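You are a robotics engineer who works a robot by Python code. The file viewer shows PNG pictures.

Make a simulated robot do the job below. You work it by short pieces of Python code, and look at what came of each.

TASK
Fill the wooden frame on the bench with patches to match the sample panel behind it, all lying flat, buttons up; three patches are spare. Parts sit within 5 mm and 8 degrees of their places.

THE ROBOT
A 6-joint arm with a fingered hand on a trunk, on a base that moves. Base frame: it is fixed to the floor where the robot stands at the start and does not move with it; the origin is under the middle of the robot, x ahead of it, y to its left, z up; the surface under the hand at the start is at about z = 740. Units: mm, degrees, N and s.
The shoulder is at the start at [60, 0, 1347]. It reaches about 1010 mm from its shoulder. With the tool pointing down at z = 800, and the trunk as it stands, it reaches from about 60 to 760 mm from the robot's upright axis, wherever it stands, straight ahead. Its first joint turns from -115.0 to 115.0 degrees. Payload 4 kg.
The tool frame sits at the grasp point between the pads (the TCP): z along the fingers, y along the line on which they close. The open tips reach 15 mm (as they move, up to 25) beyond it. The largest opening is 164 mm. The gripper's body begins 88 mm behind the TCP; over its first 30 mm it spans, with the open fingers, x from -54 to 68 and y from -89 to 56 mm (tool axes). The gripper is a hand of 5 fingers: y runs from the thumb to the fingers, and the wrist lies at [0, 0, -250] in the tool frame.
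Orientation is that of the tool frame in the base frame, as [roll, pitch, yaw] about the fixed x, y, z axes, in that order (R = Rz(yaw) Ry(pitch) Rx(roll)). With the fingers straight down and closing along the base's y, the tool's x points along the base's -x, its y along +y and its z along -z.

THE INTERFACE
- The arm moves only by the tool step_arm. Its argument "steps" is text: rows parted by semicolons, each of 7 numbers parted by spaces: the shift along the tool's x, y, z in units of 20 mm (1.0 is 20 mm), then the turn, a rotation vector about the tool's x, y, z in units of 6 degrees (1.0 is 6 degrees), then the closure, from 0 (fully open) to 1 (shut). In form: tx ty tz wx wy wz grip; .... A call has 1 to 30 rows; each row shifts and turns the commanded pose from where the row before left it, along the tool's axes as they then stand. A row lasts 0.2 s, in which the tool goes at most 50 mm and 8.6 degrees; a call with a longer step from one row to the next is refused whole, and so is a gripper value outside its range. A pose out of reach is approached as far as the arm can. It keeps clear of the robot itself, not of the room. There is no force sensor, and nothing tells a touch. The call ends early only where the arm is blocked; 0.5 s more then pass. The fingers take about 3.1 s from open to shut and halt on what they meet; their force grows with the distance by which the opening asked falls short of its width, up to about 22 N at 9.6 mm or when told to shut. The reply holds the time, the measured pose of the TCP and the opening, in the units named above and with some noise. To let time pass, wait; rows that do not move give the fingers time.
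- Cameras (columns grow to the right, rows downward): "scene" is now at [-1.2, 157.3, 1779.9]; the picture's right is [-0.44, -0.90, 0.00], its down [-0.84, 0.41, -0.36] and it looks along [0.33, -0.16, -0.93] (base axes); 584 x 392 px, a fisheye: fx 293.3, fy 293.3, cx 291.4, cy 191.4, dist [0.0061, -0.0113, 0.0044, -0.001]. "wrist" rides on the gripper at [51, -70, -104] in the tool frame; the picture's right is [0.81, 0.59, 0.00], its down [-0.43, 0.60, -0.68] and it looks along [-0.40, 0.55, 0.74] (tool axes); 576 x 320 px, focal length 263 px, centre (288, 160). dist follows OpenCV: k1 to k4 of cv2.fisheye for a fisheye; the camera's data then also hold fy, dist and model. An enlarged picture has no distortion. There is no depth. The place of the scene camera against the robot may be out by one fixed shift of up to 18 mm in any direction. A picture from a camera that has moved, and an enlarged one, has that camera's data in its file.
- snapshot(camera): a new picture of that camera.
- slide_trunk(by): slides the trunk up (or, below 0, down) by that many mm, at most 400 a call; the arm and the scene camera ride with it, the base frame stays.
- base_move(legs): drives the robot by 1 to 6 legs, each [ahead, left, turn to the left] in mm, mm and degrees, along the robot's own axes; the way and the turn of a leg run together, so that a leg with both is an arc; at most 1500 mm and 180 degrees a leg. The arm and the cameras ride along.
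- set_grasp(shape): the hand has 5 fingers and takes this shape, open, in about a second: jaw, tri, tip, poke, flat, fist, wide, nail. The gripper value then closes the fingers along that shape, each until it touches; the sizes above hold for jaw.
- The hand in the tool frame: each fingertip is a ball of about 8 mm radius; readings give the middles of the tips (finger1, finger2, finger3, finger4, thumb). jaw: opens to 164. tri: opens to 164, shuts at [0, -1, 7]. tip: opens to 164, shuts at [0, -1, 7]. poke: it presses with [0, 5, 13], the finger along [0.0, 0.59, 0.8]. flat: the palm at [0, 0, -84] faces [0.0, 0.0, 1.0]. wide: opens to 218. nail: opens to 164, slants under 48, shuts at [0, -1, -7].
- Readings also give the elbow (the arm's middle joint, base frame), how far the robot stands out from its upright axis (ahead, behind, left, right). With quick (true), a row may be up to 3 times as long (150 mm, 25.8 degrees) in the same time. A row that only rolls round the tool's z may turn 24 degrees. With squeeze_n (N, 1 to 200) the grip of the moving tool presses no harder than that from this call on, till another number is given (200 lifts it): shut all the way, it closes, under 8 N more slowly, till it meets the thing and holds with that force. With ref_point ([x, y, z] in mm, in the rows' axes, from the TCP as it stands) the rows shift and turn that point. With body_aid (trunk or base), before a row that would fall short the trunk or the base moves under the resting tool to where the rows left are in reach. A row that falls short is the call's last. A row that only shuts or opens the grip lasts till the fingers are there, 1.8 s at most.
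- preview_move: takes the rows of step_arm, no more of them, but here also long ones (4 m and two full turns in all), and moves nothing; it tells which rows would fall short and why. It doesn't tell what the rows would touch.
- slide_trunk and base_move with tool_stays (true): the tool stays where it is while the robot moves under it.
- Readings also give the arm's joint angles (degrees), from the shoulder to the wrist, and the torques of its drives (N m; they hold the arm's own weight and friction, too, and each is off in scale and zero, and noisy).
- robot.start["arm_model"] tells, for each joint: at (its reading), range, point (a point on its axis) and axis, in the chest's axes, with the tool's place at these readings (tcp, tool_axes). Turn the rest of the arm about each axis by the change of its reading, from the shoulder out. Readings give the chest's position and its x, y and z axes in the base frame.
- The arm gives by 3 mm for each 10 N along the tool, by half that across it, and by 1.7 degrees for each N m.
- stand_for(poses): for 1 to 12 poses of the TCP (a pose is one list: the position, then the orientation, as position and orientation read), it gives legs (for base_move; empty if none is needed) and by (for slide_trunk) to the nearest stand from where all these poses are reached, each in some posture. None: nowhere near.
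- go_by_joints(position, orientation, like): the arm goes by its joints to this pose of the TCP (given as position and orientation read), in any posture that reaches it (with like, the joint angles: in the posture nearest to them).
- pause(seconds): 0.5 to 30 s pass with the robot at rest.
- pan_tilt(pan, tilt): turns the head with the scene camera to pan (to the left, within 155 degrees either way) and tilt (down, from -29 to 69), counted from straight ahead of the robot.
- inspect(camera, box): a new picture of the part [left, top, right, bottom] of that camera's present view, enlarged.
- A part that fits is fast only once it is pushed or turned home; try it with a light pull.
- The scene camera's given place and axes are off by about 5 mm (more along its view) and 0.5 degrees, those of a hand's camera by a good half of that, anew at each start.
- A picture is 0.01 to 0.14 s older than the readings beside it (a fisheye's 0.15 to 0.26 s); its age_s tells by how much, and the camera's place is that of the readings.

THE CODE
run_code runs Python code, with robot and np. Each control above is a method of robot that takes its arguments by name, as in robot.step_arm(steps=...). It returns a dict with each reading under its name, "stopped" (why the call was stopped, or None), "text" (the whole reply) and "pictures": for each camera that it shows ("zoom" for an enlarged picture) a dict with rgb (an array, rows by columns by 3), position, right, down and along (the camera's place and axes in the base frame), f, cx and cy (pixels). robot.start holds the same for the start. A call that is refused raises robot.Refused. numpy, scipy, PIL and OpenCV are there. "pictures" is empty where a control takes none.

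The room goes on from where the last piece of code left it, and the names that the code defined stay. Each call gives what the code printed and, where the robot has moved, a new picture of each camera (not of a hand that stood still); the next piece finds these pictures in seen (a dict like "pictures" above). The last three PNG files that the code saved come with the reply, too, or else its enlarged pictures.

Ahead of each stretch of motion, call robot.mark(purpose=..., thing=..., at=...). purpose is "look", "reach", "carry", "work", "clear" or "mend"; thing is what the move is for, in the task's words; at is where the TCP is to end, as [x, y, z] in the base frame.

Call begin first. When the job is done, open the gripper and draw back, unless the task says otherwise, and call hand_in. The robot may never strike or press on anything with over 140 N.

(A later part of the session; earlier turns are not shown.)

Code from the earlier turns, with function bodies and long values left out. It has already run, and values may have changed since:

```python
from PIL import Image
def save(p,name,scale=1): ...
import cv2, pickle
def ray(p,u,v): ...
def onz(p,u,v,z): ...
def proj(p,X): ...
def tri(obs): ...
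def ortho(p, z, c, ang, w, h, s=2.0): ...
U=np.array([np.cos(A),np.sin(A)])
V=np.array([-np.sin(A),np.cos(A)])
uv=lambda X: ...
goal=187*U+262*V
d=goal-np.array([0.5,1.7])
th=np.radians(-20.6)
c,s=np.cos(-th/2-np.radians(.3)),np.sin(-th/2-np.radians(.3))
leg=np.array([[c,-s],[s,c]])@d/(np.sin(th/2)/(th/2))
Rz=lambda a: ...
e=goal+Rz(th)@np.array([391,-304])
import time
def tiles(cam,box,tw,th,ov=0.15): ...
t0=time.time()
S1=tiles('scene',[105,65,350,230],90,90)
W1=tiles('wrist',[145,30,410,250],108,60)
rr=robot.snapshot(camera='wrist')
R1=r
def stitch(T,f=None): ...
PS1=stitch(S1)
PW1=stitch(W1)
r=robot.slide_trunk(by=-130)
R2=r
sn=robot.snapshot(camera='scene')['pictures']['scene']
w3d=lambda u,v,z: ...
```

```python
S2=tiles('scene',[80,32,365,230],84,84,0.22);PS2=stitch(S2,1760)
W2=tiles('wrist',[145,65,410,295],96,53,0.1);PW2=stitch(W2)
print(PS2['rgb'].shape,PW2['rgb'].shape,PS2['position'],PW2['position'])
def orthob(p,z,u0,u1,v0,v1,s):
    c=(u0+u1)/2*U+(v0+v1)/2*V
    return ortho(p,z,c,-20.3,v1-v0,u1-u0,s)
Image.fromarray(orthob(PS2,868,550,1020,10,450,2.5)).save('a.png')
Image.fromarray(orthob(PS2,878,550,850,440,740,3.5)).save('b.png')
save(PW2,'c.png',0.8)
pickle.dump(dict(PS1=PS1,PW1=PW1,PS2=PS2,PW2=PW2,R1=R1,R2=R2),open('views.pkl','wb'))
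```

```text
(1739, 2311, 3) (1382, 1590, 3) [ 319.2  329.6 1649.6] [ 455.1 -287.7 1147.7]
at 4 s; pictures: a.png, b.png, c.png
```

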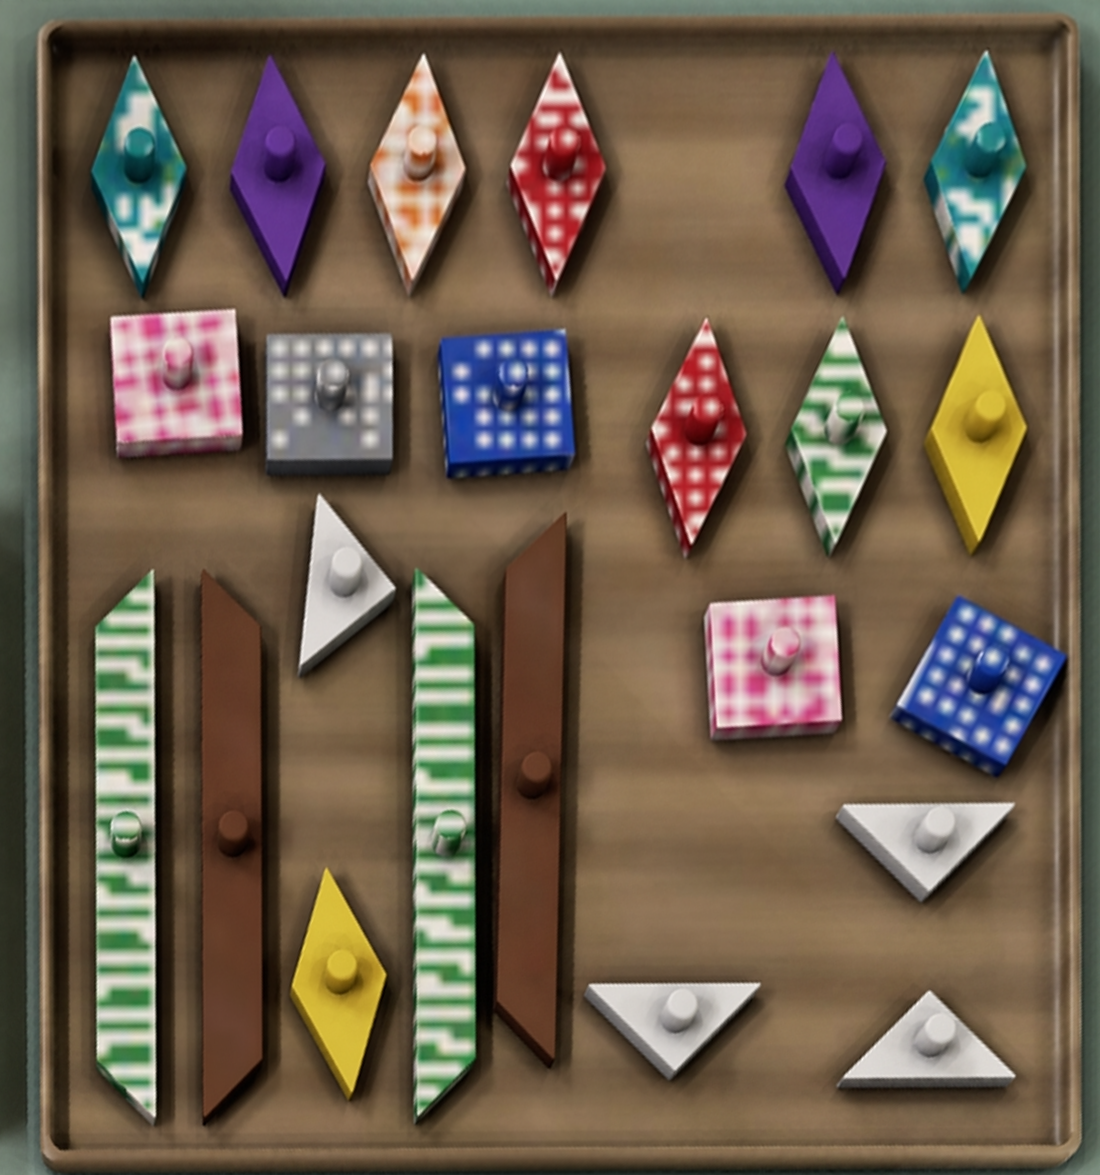

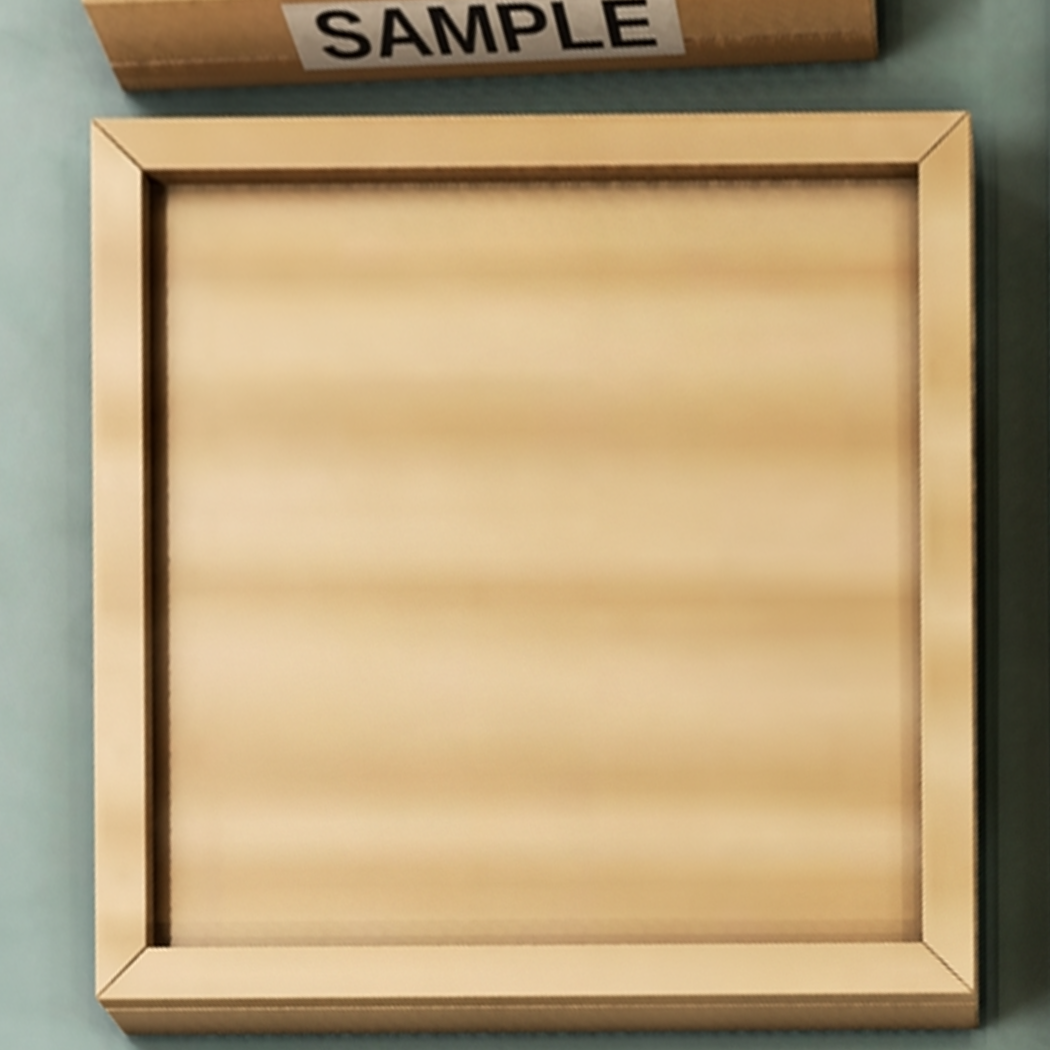

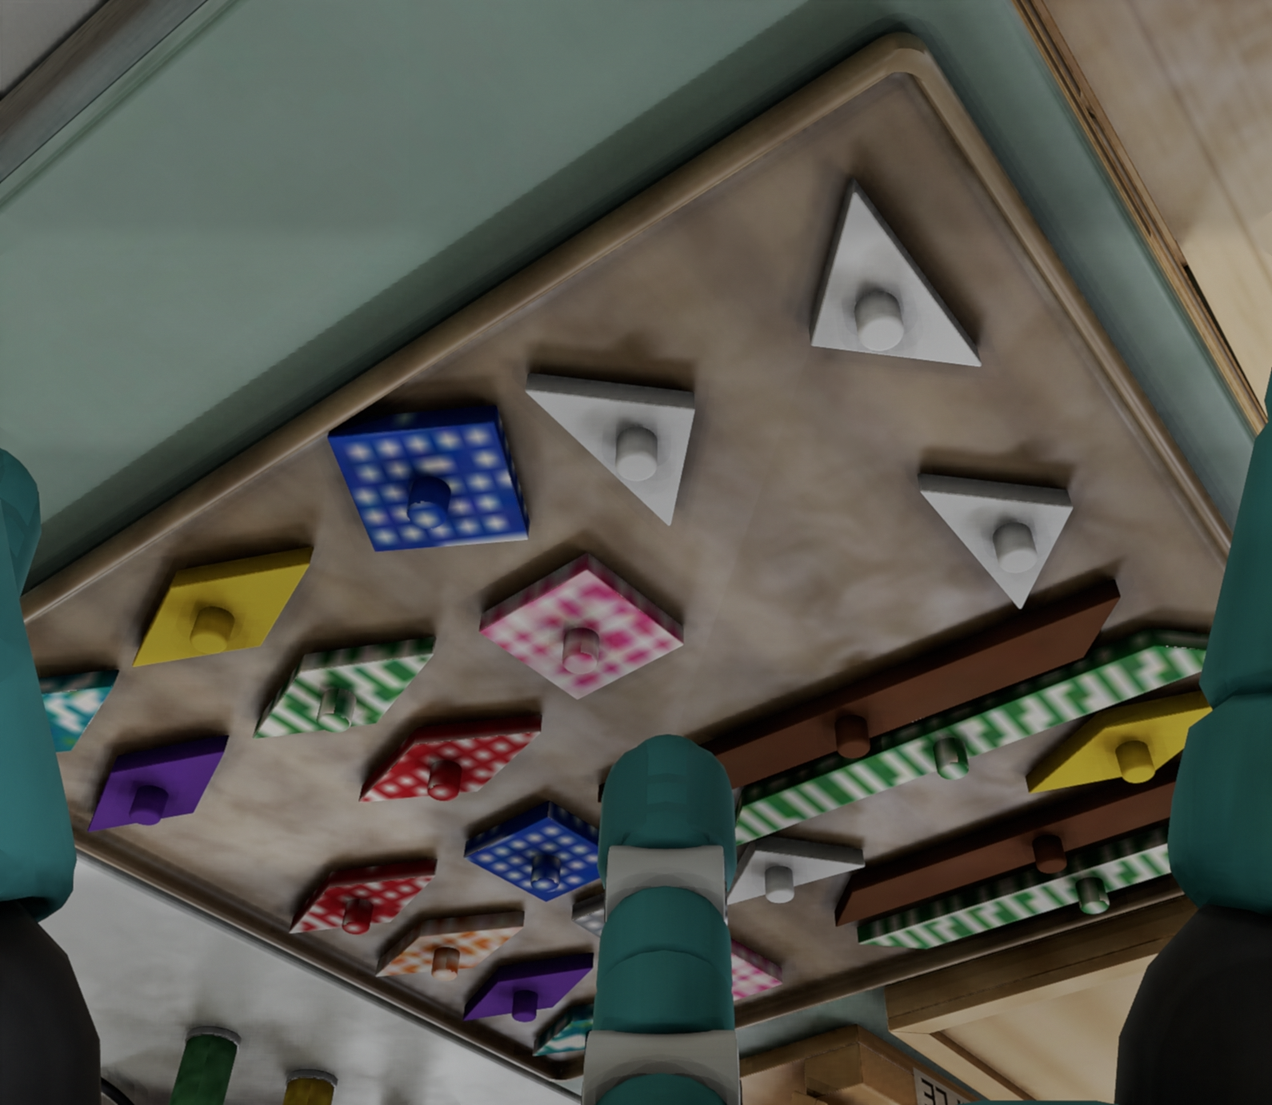

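```python
src='''
import numpy as np, cv2
from scipy.spatial.transform import Rotation as Rot
from scipy.optimize import least_squares
from scipy.ndimage import map_coordinates, gaussian_filter1d
from PIL import Image, ImageDraw
BA=np.radians(-20.3)
RB=np.array([[np.cos(BA),-np.sin(BA),0],[np.sin(BA),np.cos(BA),0],[0,0,1]])  # bench->base
def rz(a):
    a=np.radians(a);return np.array([[np.cos(a),-np.sin(a),0],[np.sin(a),np.cos(a),0],[0,0,1]])
def rv(v): return cv2.Rodrigues(np.radians(np.asarray(v,float)))[0]
def campose(p):
    return RB.T@np.array([p['right'],p['down'],p['along']],float).T, RB.T@np.array(p['position'],float)
def ortho_R(R):
    u,s,vt=np.linalg.svd(R);return u@vt
def corr(RC,d):
    R,c=RC; return R@rv(d[3:6]), c+R@d[:3]
def pj(p,RC,X):
    Y=(np.atleast_2d(X)-RC[1])@RC[0]
    return np.stack([p['cx']+p['f']*Y[:,0]/Y[:,2],p['cy']+p['f']*Y[:,1]/Y[:,2]],-1)
def poly(kind,G):
    # counter-clockwise, about the button
    if kind=='d': return np.array([(G['Ld']/2,0),(0,G['Wd']/2),(-G['Ld']/2,0),(0,-G['Wd']/2)])
    if kind=='q': s=G['s']/2; return np.array([(s,-s),(s,s),(-s,s),(-s,-s)])
    if kind=='t': h=G['h']/2; o=G['to']; return np.array([(h-o,0),(-o,h),(-o,-h)])
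    if kind=='s': L=G['Ls']/2;w=G['ws'];o=G['so']; return np.array([(w-o,-(L-w)),(w-o,L-w),(-o,L),(-o,-L)])
    if kind=='fi': s=G['Fi']/2; return np.array([(s,-s),(s,s),(-s,s),(-s,-s)])
    if kind=='fo': s=G['Fo']/2; return np.array([(s,-s),(s,s),(-s,s),(-s,-s)])
def locpts(kind,G,ei,lam,lev):
    # lev 0 top, 1 bottom
    P=poly(kind,G);n=len(P)
    xy=P[ei]*(1-lam)[:,None]+P[(ei+1)%n]*lam[:,None]
    return np.column_stack([xy,-lev*(G['fd'] if kind=='fi' else G['t'])])
def place(pose,L):
    # pose: u,v,ztop,yaw[,rx,ry]
    R=rz(pose[3])
    if len(pose)>4: R=R@rv([pose[4],pose[5],0])
    return L@R.T+np.asarray(pose[:3])
def prep(p,sig=1.0):
    if '_im' not in p:
        im=p['rgb'].astype(np.float32); p['_im']=cv2.GaussianBlur(im,(0,0),sig)
    return p['_im']
def measure(p,RC,kind,G,pose,rng,seg=12.,bottom=True,mask=None,margin=2.0,ming=1.2,prior=0.7):
    im=prep(p);H,W=im.shape[:2];P=poly(kind,G);n=len(P);out=[]
    for e in range(n):
        d=P[(e+1)%n]-P[e];Ln=np.linalg.norm(d);nr=np.array([d[1],-d[0],0])/Ln
        mid=place(pose,np.array([[*(P[e]+d/2),0]]))[0];nw=place(pose,nr[None])[0]-np.asarray(pose[:3])
        facing=(RC[1]-mid)@nw/np.linalg.norm(RC[1]-mid)
        if kind=='fi': facing=-facing
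        levs=[0]+([1] if bottom and kind!='fo' and facing>0.15 else [])
        k=max(1,int(round((Ln-2*margin)/seg)));ed=np.linspace(margin/Ln,1-margin/Ln,k+1)
        for lev in levs:
            for a,b in zip(ed[:-1],ed[1:]):
                X=place(pose,locpts(kind,G,np.array([e,e,e]),np.array([a,(a+b)/2,b]),np.full(3,lev)))
                if (((X-RC[1])@RC[0][:,2])<20).any(): continue
                q=pj(p,RC,X)
                if (q<rng+3).any() or (q[:,0]>W-rng-4).any() or (q[:,1]>H-rng-4).any(): continue
                if mask is not None and mask(X,q,lev): continue
                t=q[2]-q[0];l=np.linalg.norm(t)
                if l<4: continue
                t/=l;nn=np.array([t[1],-t[0]])
                s=np.linspace(0,1,int(min(max(l/1.5,6),60)));o=np.arange(-rng-1,rng+1.01,0.5)
                pts=q[0]+s[:,None,None]*(q[2]-q[0])+o[None,:,None]*nn
                v=cv2.remap(im,pts[...,0].astype(np.float32),pts[...,1].astype(np.float32),cv2.INTER_LINEAR)
                if (v.sum(-1)<1).any(): continue
                g=np.linalg.norm(v[:,2:]-v[:,:-2],axis=-1);oo=o[1:-1]
                g=(np.sqrt(g).mean(0))**2
                sc=g*np.exp(-0.5*(oo/(rng*prior))**2)
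                pk=[i for i in range(1,len(g)-1) if g[i]>=g[i-1] and g[i]>g[i+1]]
                if not pk: continue
                i=max(pk,key=lambda i:sc[i])
                if g[i]<ming: continue
                off=oo[i]+0.5*0.5*(g[i-1]-g[i+1])/(g[i-1]-2*g[i]+g[i+1])
                m=q[1]+off*nn
                out.append((e,(a+b)/2,lev,m[0],m[1],nn[0],nn[1],min(1.,g[i]/12.)**.5*(0.5 if lev else 1)))
    return np.array(out).reshape(-1,8)
def resid(p,RC,kind,G,pose,M):
    q=pj(p,RC,place(pose,locpts(kind,G,M[:,0].astype(int),M[:,1],M[:,2])))
    return ((q-M[:,3:5])*M[:,5:7]).sum(1)*M[:,7]
def draw(p,RC,items,G,Ms=(),crop=None,scale=1,button=True):
    im=p['rgb']
    x0,y0=0,0
    if crop is not None:
        x0,y0,x1,y1=[int(c) for c in crop];x0=max(x0,0);y0=max(y0,0);im=im[y0:y1,x0:x1]
    im=cv2.resize(np.ascontiguousarray(im),None,fx=scale,fy=scale,interpolation=cv2.INTER_CUBIC if scale>=1 else cv2.INTER_AREA)
    T=lambda q:np.round((((q-[x0,y0])+0.5)*scale-0.5)*16).astype(np.int32)
    for it in items:
        kind,pose=it[:2];col=it[2] if len(it)>2 else (0,255,255)
        P=poly(kind,G);P=np.vstack([P[i]+np.linspace(0,1,20)[:,None]*(P[(i+1)%len(P)]-P[i]) for i in range(len(P))])
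        X=place(pose,np.column_stack([P,np.zeros(len(P))]));ok=((X-RC[1])@RC[0][:,2])>20
        q=pj(p,RC,X)
        for i in range(len(q)-1):
            if ok[i] and ok[i+1] and abs(q[i:i+2]).max()<2e4: cv2.line(im,tuple(map(int,T(q[i]))),tuple(map(int,T(q[i+1]))),col,1,cv2.LINE_AA,4)
        if button and kind in 'dqts' and ok.all():
            a=np.linspace(0,2*np.pi,40)
            for z in (0,G['hb']):
                q=pj(p,RC,place(pose,np.column_stack([G['rb']*np.cos(a),G['rb']*np.sin(a),np.full(40,z)])))
                if abs(q).max()<2e4: cv2.polylines(im,[T(q)],True,col,1,cv2.LINE_AA,4)
    for M in Ms:
        for m in M: cv2.circle(im,tuple(map(int,T(m[3:5]))),32,(255,0,0) if m[2]==0 else (0,0,255),-1,cv2.LINE_AA,4)
    return im
'''
open('tk.py','w').write(src);exec(src)
G=dict(Ld=91.,Wd=37.7,s=49.8,h=69.8,to=11.6,Ls=219.,ws=23.4,so=11.3,Fi=222.,Fo=251.,t=8.,fd=10.,rb=6.5,hb=12.)
px=lambda c,r:(1020-r/2.5,450-c/2.5)
OB={}
for n,k,c,r_,a in [('teal1','d',139,169,2.3),('purple1','d',278,169,4.3),('orange','d',417,167,-3),('red1','d',557,166,-1),('purple2','d',837,165,2),('teal2','d',977,164,-4.5),('red2','d',698,431,-4.3),('greend','d',838,430,-1.8),('yellow2','d',978,428,0),('yellow1','d',339,980,6.5),
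  ('pink1','q',176,375,3.2),('grey','q',330,397,0),('blue1','q',508,395,3.2),('pink2','q',777,661,3.2),('blue2','q',984,680,-29.5),
  ('triA','t',339,583,-95.9),('triB','t',928,832,180.3),('triC','t',675,1012,180.3),('triD','t',930,1048,0.6),
  ('green1','s',127,843,90.3),('brown1','s',231,843,-89.8),('green2','s',445,841,-89.8),('brown2','s',533,785,88.85)]:
    OB[n]=dict(kind=k,pose=np.array([*px(c,r_),868.,a]))
FR=np.array([850-555/3.5,740-533/3.5,878.,0.45])
RC=campose(PS2)
Ms=[measure(PS2,RC,o['kind'],G,o['pose'],4) for o in OB.values()]+[measure(PS2,RC,k,G,FR,4) for k in ('fi','fo')]
items=[(o['kind'],o['pose']) for o in OB.values()]+[('fi',FR),('fo',FR)]
Image.fromarray(draw(PS2,RC,items,G,Ms,crop=(1000,200,2311,1400))).save('a.png')
Image.fromarray(draw(PW2,campose(PW2),items,G,scale=0.8)).save('b.png')
Image.fromarray(draw(PS1,campose(PS1),items,G,scale=0.7)).save('c.png')
```

```text
at 4 s; pictures: a.png, b.png, c.png
```

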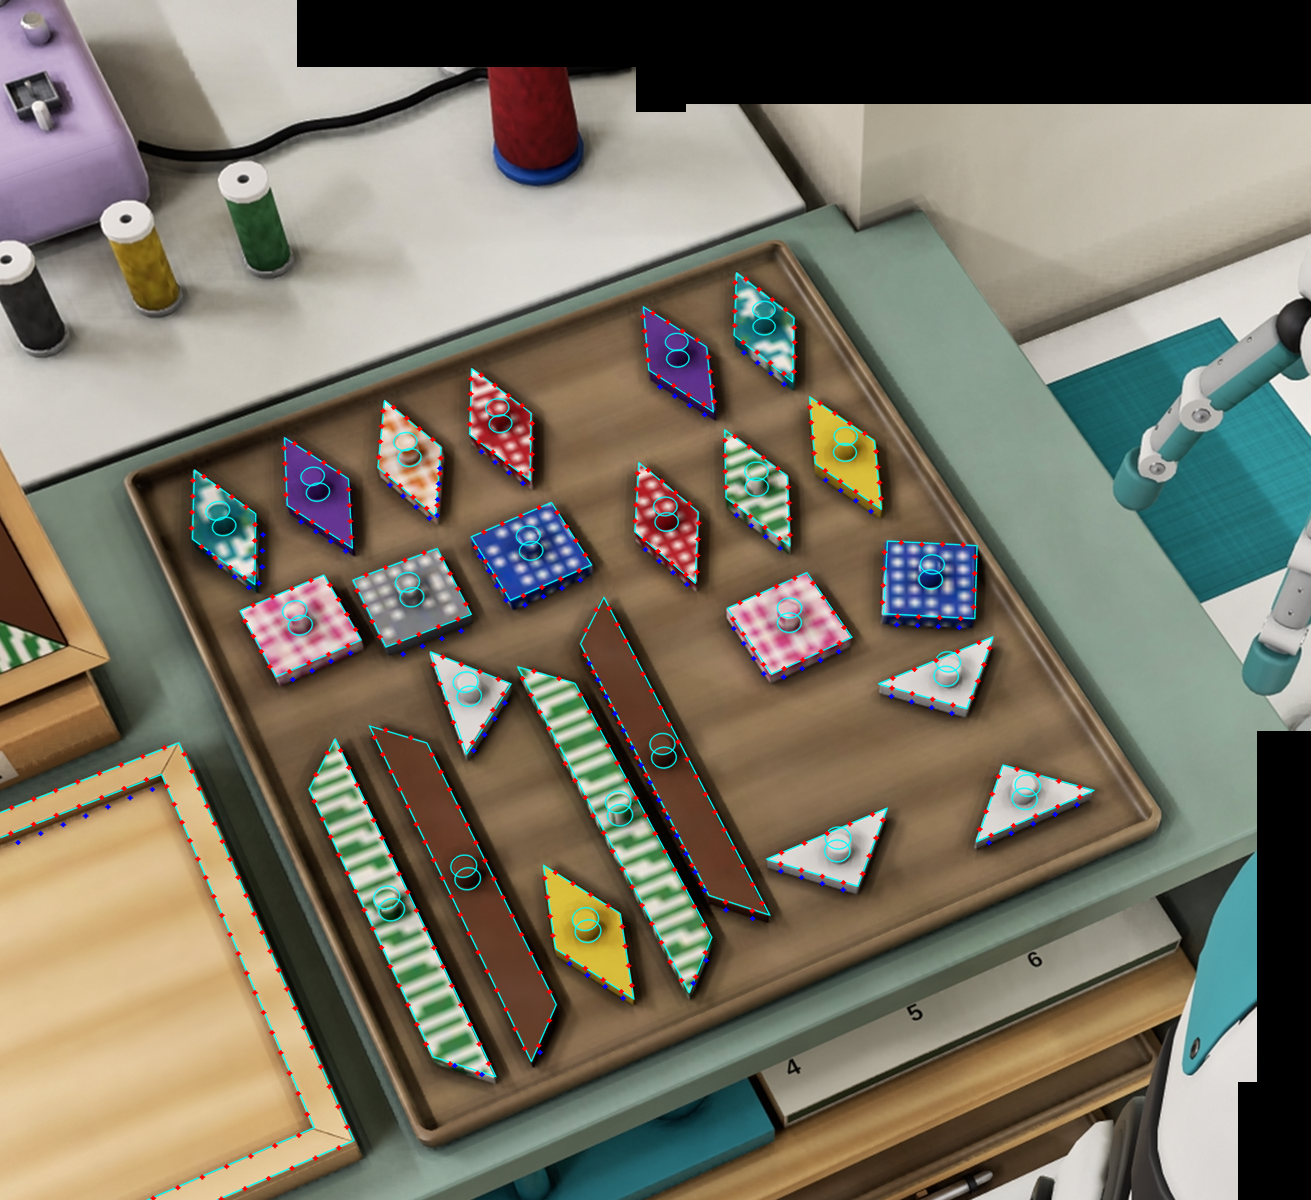

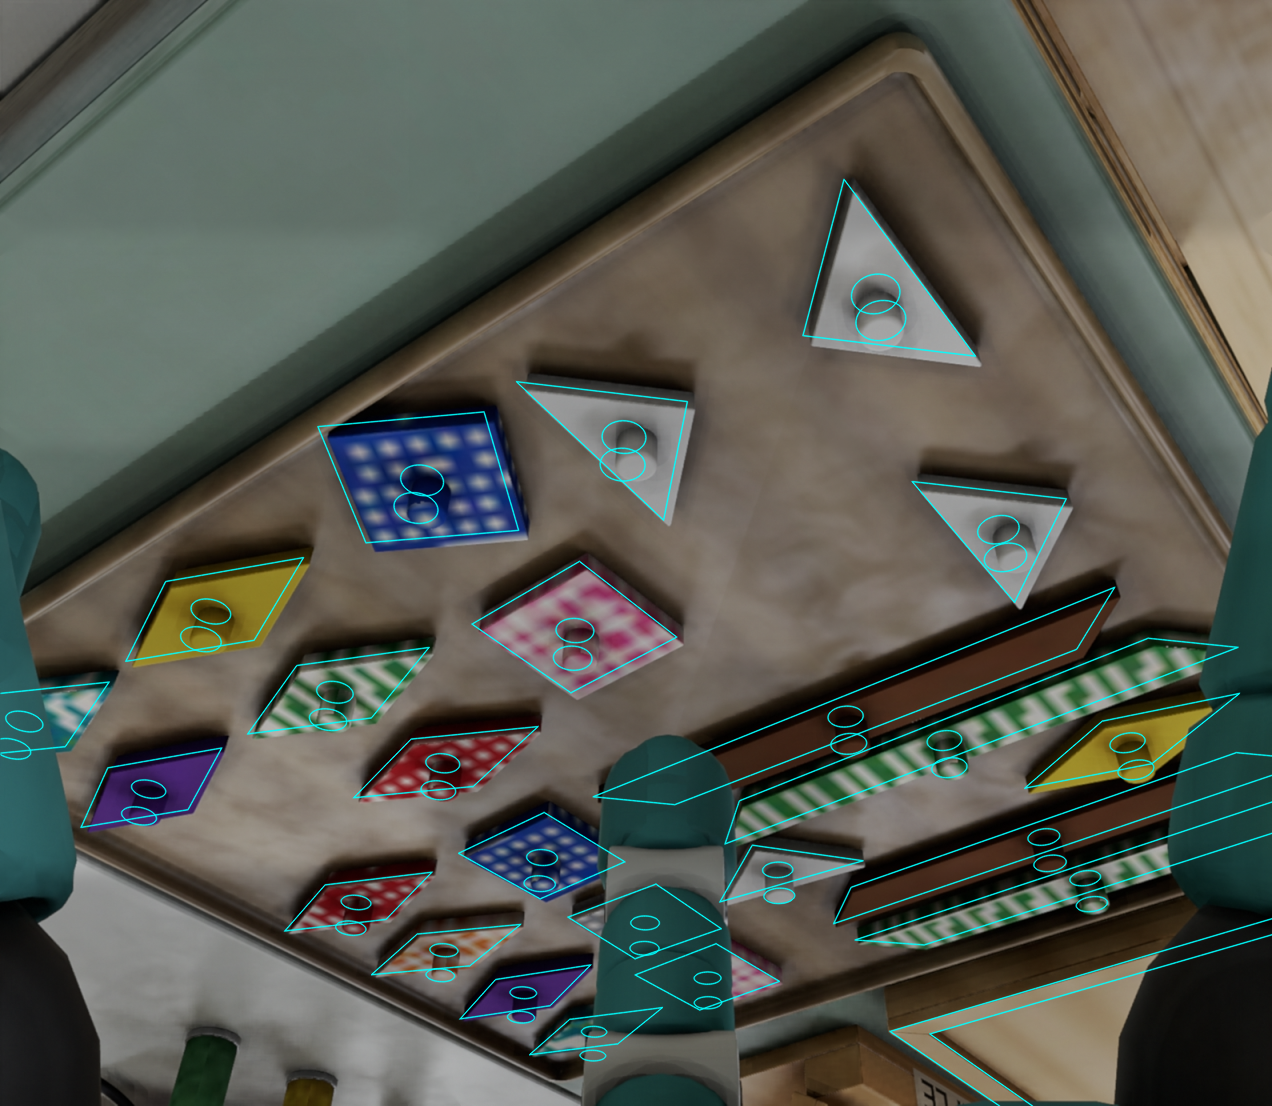

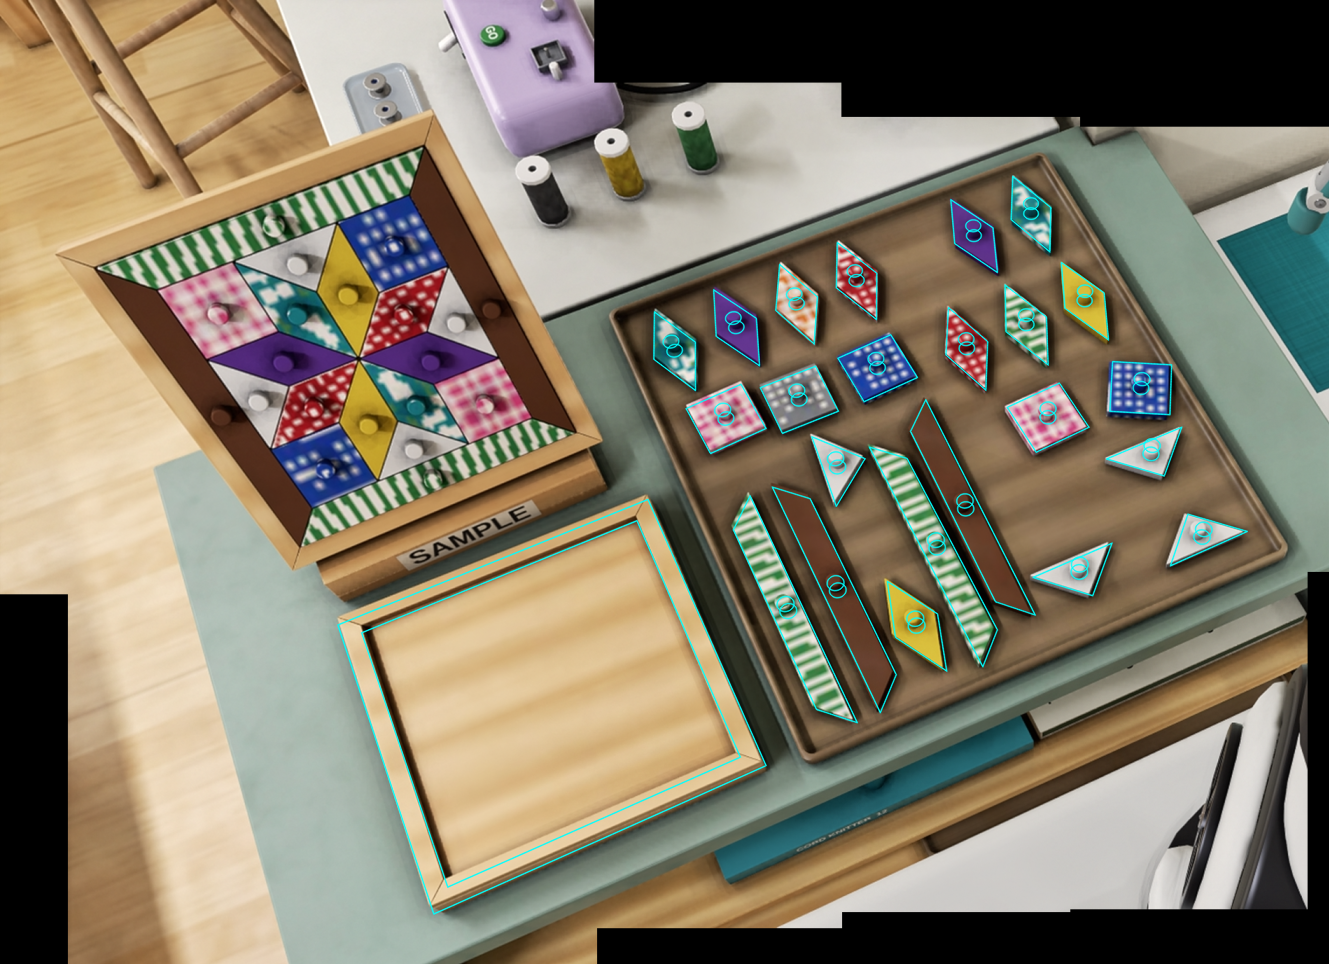

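```python
src2='''
from scipy.sparse import lil_matrix
GK=['Ld','Wd','s','h','Ls','ws','Fi','Fo','t','fd']
def vRC(v,CAL): return corr(corr(v['RC0'],CAL[v['cam']]),v['d'])
def polymask(p,polys):
    # polys in normalised image coordinates
    m=np.zeros(p['rgb'].shape[:2],np.uint8)
    for P in polys: cv2.fillPoly(m,[np.round(np.array(P)*p['f']+[p['cx'],p['cy']]).astype(np.int32)],1)
    return m
def mk(m):
    if m is None: return None
    def f(X,q,lev):
        qq=np.round(q[0]+np.linspace(0,1,7)[:,None]*(q[2]-q[0])).astype(int)
        return m[qq[:,1],qq[:,0]].any()
    return f
def bundle(views,OB,ST,G,CAL,gk=GK,fixobj=False,verbose=True):
    # views: dict(p,cam,RC0,d,M={name:M}); OB[name]: kind,pose ; ST: zt (tray patch top), FR pose
    names=sorted({n for v in views for n in v['M'] if n in OB}) if not fixobj else []
    x0=np.concatenate([[G[k] for k in gk],[ST['zt']],ST['FR'],CAL['scene'],CAL['wrist']]+[v['d'] for v in views]+[OB[n]['pose'][[0,1,3]] for n in names])
    ng=len(gk);iv=ng+5+12;io=iv+6*len(views)
    def unpack(x):
        g=dict(G);g.update(zip(gk,x[:ng]));zt=x[ng];fr=x[ng+1:ng+5]
        cal=dict(scene=x[ng+5:ng+11],wrist=x[ng+11:ng+17])
        po={n:np.array([x[io+3*i],x[io+3*i+1],zt,x[io+3*i+2]]) for i,n in enumerate(names)}
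        return g,zt,fr,cal,po
    G0=dict(G)
    def fun(x,struct=False):
        g,zt,fr,cal,po=unpack(x);R=[];cols=[]
        for i,v in enumerate(views):
            RC=corr(corr(v['RC0'],cal[v['cam']]),x[iv+6*i:iv+6*i+6])
            for n,M in v['M'].items():
                if not len(M): continue
                if n in ('fi','fo'): r=resid(v['p'],RC,n,g,fr,M)
                else: r=resid(v['p'],RC,OB[n]['kind'],g,po.get(n,OB[n]['pose']),M)
                r=r/v.get('sig',1.0)
                r=np.sign(r)*np.sqrt(np.log1p(r*r))
                R.append(r)
                if struct: cols.append(list(range(iv))+list(range(iv+6*i,iv+6*i+6))+(list(range(io+3*names.index(n),io+3*names.index(n)+3)) if n in names else []))
            R.append(x[iv+6*i:iv+6*i+6]/v['ds']); cols.append(list(range(iv+6*i,iv+6*i+6)))
        R.append(np.concatenate([cal['scene']/[8,8,10,.4,.4,.4],cal['wrist']/[2,2,3,.25,.25,.25],[(g[k]-G0[k])/3 for k in gk]])); cols.append(list(range(iv)))
        if struct: return [len(r) for r in R],cols
        return np.concatenate(R)
    ls,cols=fun(x0,True);S=lil_matrix((sum(ls),len(x0)),dtype=int);k=0
    for l,c in zip(ls,cols): S[k:k+l,c]=1;k+=l
    from scipy.optimize._numdiff import approx_derivative,group_columns
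    S=S.tocsr();grp=group_columns(S)
    jac=lambda x:approx_derivative(fun,x,method='2-point',abs_step=1e-4,sparsity=(S,grp)).toarray()
    s=least_squares(fun,x0,jac=jac,method='trf',x_scale='jac',max_nfev=15,ftol=1e-5)
    g,zt,fr,cal,po=unpack(s.x);G.update(g);ST['zt']=zt;ST['FR']=fr.copy();CAL.update({k:c.copy() for k,c in cal.items()})
    for n in po: OB[n]['pose']=po[n]
    for n in OB:
        if not OB[n].get('placed'): OB[n]['pose'][2]=zt
    for i,v in enumerate(views): v['d']=s.x[iv+6*i:iv+6*i+6].copy()
    if verbose:
        sd=np.sqrt(np.diag(np.linalg.pinv(s.jac.T@s.jac)))
        print('cost',round(s.cost,1),len(s.fun),{k:round(float(G[k]),2) for k in gk},'zt %.2f +-%.2f'%(zt,sd[ng]),fr.round(2))
        print({k:c.round(2) for k,c in CAL.items()},sd[ng+11:ng+17].round(2))
    return s
'''
open('tk2.py','w').write(src2);exec(src2)
nrm=lambda P,p,s:[((x/s-p['cx'])/p['f'],(y/s-p['cy'])/p['f']) for x,y in P]
fp=[nrm([(-300,430),(20,440),(52,490),(45,620),(90,850),(115,1300),(-300,1300)],PW2,.8),
    nrm([(590,780),(630,728),(705,728),(745,780),(752,1300),(572,1300)],PW2,.8),
    nrm([(1262,350),(1185,690),(1158,810),(1160,920),(1105,1050),(1105,1300),(1600,1300),(1600,350)],PW2,.8)]
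CAL=dict(scene=np.zeros(6),wrist=np.zeros(6));ST=dict(zt=868.,FR=FR.copy())
VW=[]
for p,cam in [(PS2,'scene'),(PS1,'scene'),(PW2,'wrist'),(PW1,'wrist')]:
    VW.append(dict(p=p,cam=cam,RC0=campose(p),d=np.zeros(6),ds=np.array([1,1,1,.1,.1,.1]),mask=polymask(p,fp) if cam=='wrist' else None))
def remeasure(v,rng,bottom=True,names=None):
    RC=vRC(v,CAL);m=mk(v['mask'])
    v['M']={n:measure(v['p'],RC,OB[n]['kind'],G,OB[n]['pose'],rng,bottom=bottom,mask=m) for n in (names or v.get('names') or OB)}
    for k in ('fi','fo'): v['M'][k]=measure(v['p'],RC,k,G,ST['FR'],rng,bottom=False,mask=m,seg=20)
# coarse start for the wrist views from hand-picked corners
def handfit(v,cs,s):
    def f(d):
        RC=corr(corr(v['RC0'],CAL[v['cam']]),d)
        r=[pj(v['p'],RC,place(OB[n]['pose'],np.array([[*poly(OB[n]['kind'],G)[i],0]])))[0]-np.array(q)/s for n,i,q in cs]
        return np.concatenate(r+[d/[5,5,5,.5,.5,.5]])
    o=least_squares(f,np.zeros(6));v['d']=o.x;print(o.x.round(2),o.fun.round(1))
def nearest(v,n,q,s):
    P=poly(OB[n]['kind'],G);qq=pj(v['p'],vRC(v,CAL),place(OB[n]['pose'],np.column_stack([P,np.zeros(len(P))])))
    return (n,int(np.argmin(np.linalg.norm(qq-np.array(q)/s,axis=1))),q)
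handfit(VW[2],[nearest(VW[2],n,q,.8) for n,q in [('triD',(980,366)),('triD',(812,346)),('triB',(670,525)),('triC',(1021,608)),('yellow2',(134,666)),('purple2',(89,831)),('red1',(290,934)),('blue2',(375,551))]],.8)
handfit(VW[3],[nearest(VW[3],n,q,.8) for n,q in [('triD',(816,264)),('triD',(696,248)),('triB',(598,397)),('triC',(852,469)),('yellow2',(205,521)),('purple2',(161,670)),('red1',(307,769)),('yellow1',(865,635))]],.8)
for rng,bt in [(6,False),(4,False),(3,True),(3,True)]:
    for v in VW: remeasure(v,rng,bt)
    s=bundle(VW,OB,ST,G,CAL)
for v in VW: print(v['d'].round(2))
def items(): return [(o['kind'],o['pose']) for o in OB.values()]+[('fi',ST['FR']),('fo',ST['FR'])]
Image.fromarray(draw(PW2,vRC(VW[2],CAL),items(),G,VW[2]['M'].values(),crop=(100,150,1590,1300))).save('b.png')
```

```text
[-2.86 -2.9  -2.22 -0.06  0.06 -0.01] [ 2.3 -0.8 -1.6 -1.1  1.1  2.8 -2.2  0.5  0.8  0.9 -0.6  0.1  0.8 -0.4
 -0.5 -1.8 -0.6 -0.6 -0.4 -0.1  0.1 -0. ]
[-3.4   1.27 -4.73  0.12  0.05 -0.01] [ 0.2 -0.4 -0.1 -1.   0.1  2.2 -0.8  0.2  0.3 -0.9 -0.8  0.7  0.6 -0.6
  0.4 -0.1 -0.7  0.3 -0.9  0.2  0.1 -0. ]
cost 169.2 1868 {'Ld': 90.84, 'Wd': 37.64, 's': 49.36, 'h': 69.37, 'Ls': 217.35, 'ws': 23.28, 'Fi': 220.1, 'Fo': 249.12, 't': 8.0, 'fd': 10.0} zt 874.70 +-3.13 [6.9208e+02 5.8261e+02 8.8284e+02 2.0000e-01]
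{'scene': array([ 4.81, -6.63,  4.32, -0.21, -0.14, -0.06]), 'wrist': array([ 0.56,  0.28,  0.34, -0.22, -0.09,  0.01])} [1.95 1.95 2.85 0.08 0.15 0.16]
cost 82.7 1883 {'Ld': 90.59, 'Wd': 37.49, 's': 49.2, 'h': 69.14, 'Ls': 216.54, 'ws': 23.2, 'Fi': 219.32, 'Fo': 248.2, 't': 8.0, 'fd': 10.0} zt 875.90 +-3.12 [6.9156e+02 5.8031e+02 8.8400e+02 2.0000e-01]
{'scene': array([ 5.73, -7.28,  6.49, -0.19, -0.14, -0.07]), 'wrist': array([ 0.64,  0.36,  0.31, -0.21, -0.09,  0.01])} [1.95 1.95 2.85 0.08 0.15 0.16]
cost 111.6 2353 {'Ld': 90.44, 'Wd': 37.4, 's': 49.12, 'h': 69.0, 'Ls': 216.14, 'ws': 23.16, 'Fi': 218.96, 'Fo': 247.79, 't': 7.37, 'fd': 10.0} zt 876.55 +-3.12 [6.9127e+02 5.7924e+02 8.8465e+02 2.0000e-01]
{'scene': array([ 6.26, -7.79,  7.48, -0.19, -0.14, -0.06]), 'wrist': array([ 0.69,  0.41,  0.31, -0.22, -0.09,  0.01])} [1.95 1.95 2.85 0.08 0.15 0.16]
cost 108.0 2359 {'Ld': 90.36, 'Wd': 37.38, 's': 49.07, 'h': 68.95, 'Ls': 215.98, 'ws': 23.14, 'Fi': 218.78, 'Fo': 247.59, 't': 7.3, 'fd': 10.0} zt 876.85 +-3.12 [6.9112e+02 5.7872e+02 8.8495e+02 2.0000e-01]
{'scene': array([ 6.49, -8.07,  7.93, -0.2 , -0.14, -0.06]), 'wrist': array([ 0.72,  0.43,  0.3 , -0.22, -0.09,  0.01])} [1.95 1.95 2.85 0.08 0.15 0.16]
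[-2.12 -0.87  0.94  0.02  0.01  0.2 ]
[ 2.23  0.75 -0.86 -0.04 -0.02 -0.21]
[ 0.44 -0.26  0.44 -0.07 -0.02 -0.01]
[-0.26  0.36 -0.4   0.04  0.01  0.01]
at 4 s; pictures: b.png
```

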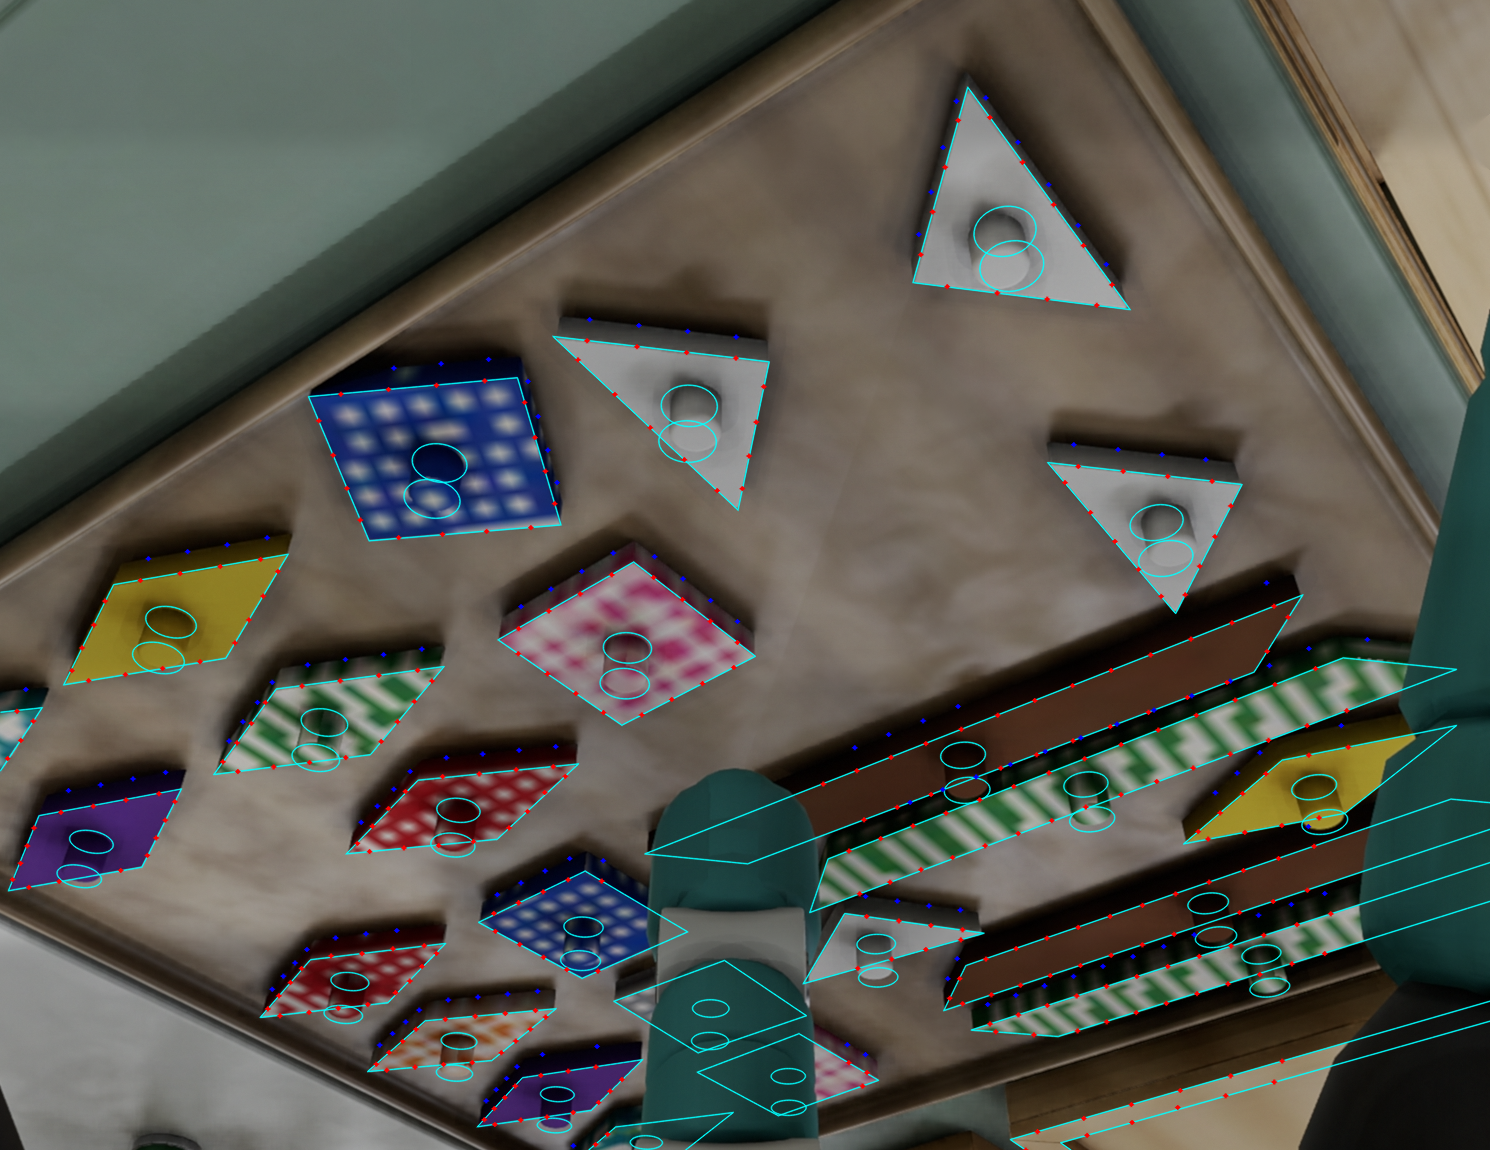

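```python
G['to']=G['h']/2*np.tan(np.radians(22.5));G['rb']=6.;G['hb']=10.;G['so']=G['ws']/2
for n in OB:
    if OB[n]['kind']=='t':
        OB[n]['pose'][:2]+=(rz(OB[n]['pose'][3])@[G['to']-11.6,0,0])[:2]
    if OB[n]['kind']=='s':
        OB[n]['pose'][:2]+=(rz(OB[n]['pose'][3])@[G['so']-11.3,0,0])[:2]
Image.fromarray(draw(PW2,vRC(VW[2],CAL),items(),G,crop=(600,200,1450,1000),scale=1.5)).save('a.png')
def wall(v,crop,name,sc):
    its=[('fi',ST['FR'])]+[('fi',ST['FR']-[0,0,d,0],c) for d,c in ((8,(255,0,0)),)]
    a=draw(v['p'],vRC(v,CAL),its,G,crop=crop,scale=sc);b=draw(v['p'],vRC(v,CAL),[],G,crop=crop,scale=sc)
    Image.fromarray(np.vstack([a,b])).save(name)
wall(VW[3],(940,1040,1200,1170),'b.png',4)
q=pj(PS2,vRC(VW[0],CAL),place(ST['FR'],np.array([[109,109,0]])))[0]
wall(VW[0],(q[0]-60,q[1]-60,q[0]+200,q[1]+80),'c.png',4)
```

```text
at 4 s; pictures: a.png, b.png, c.png
```

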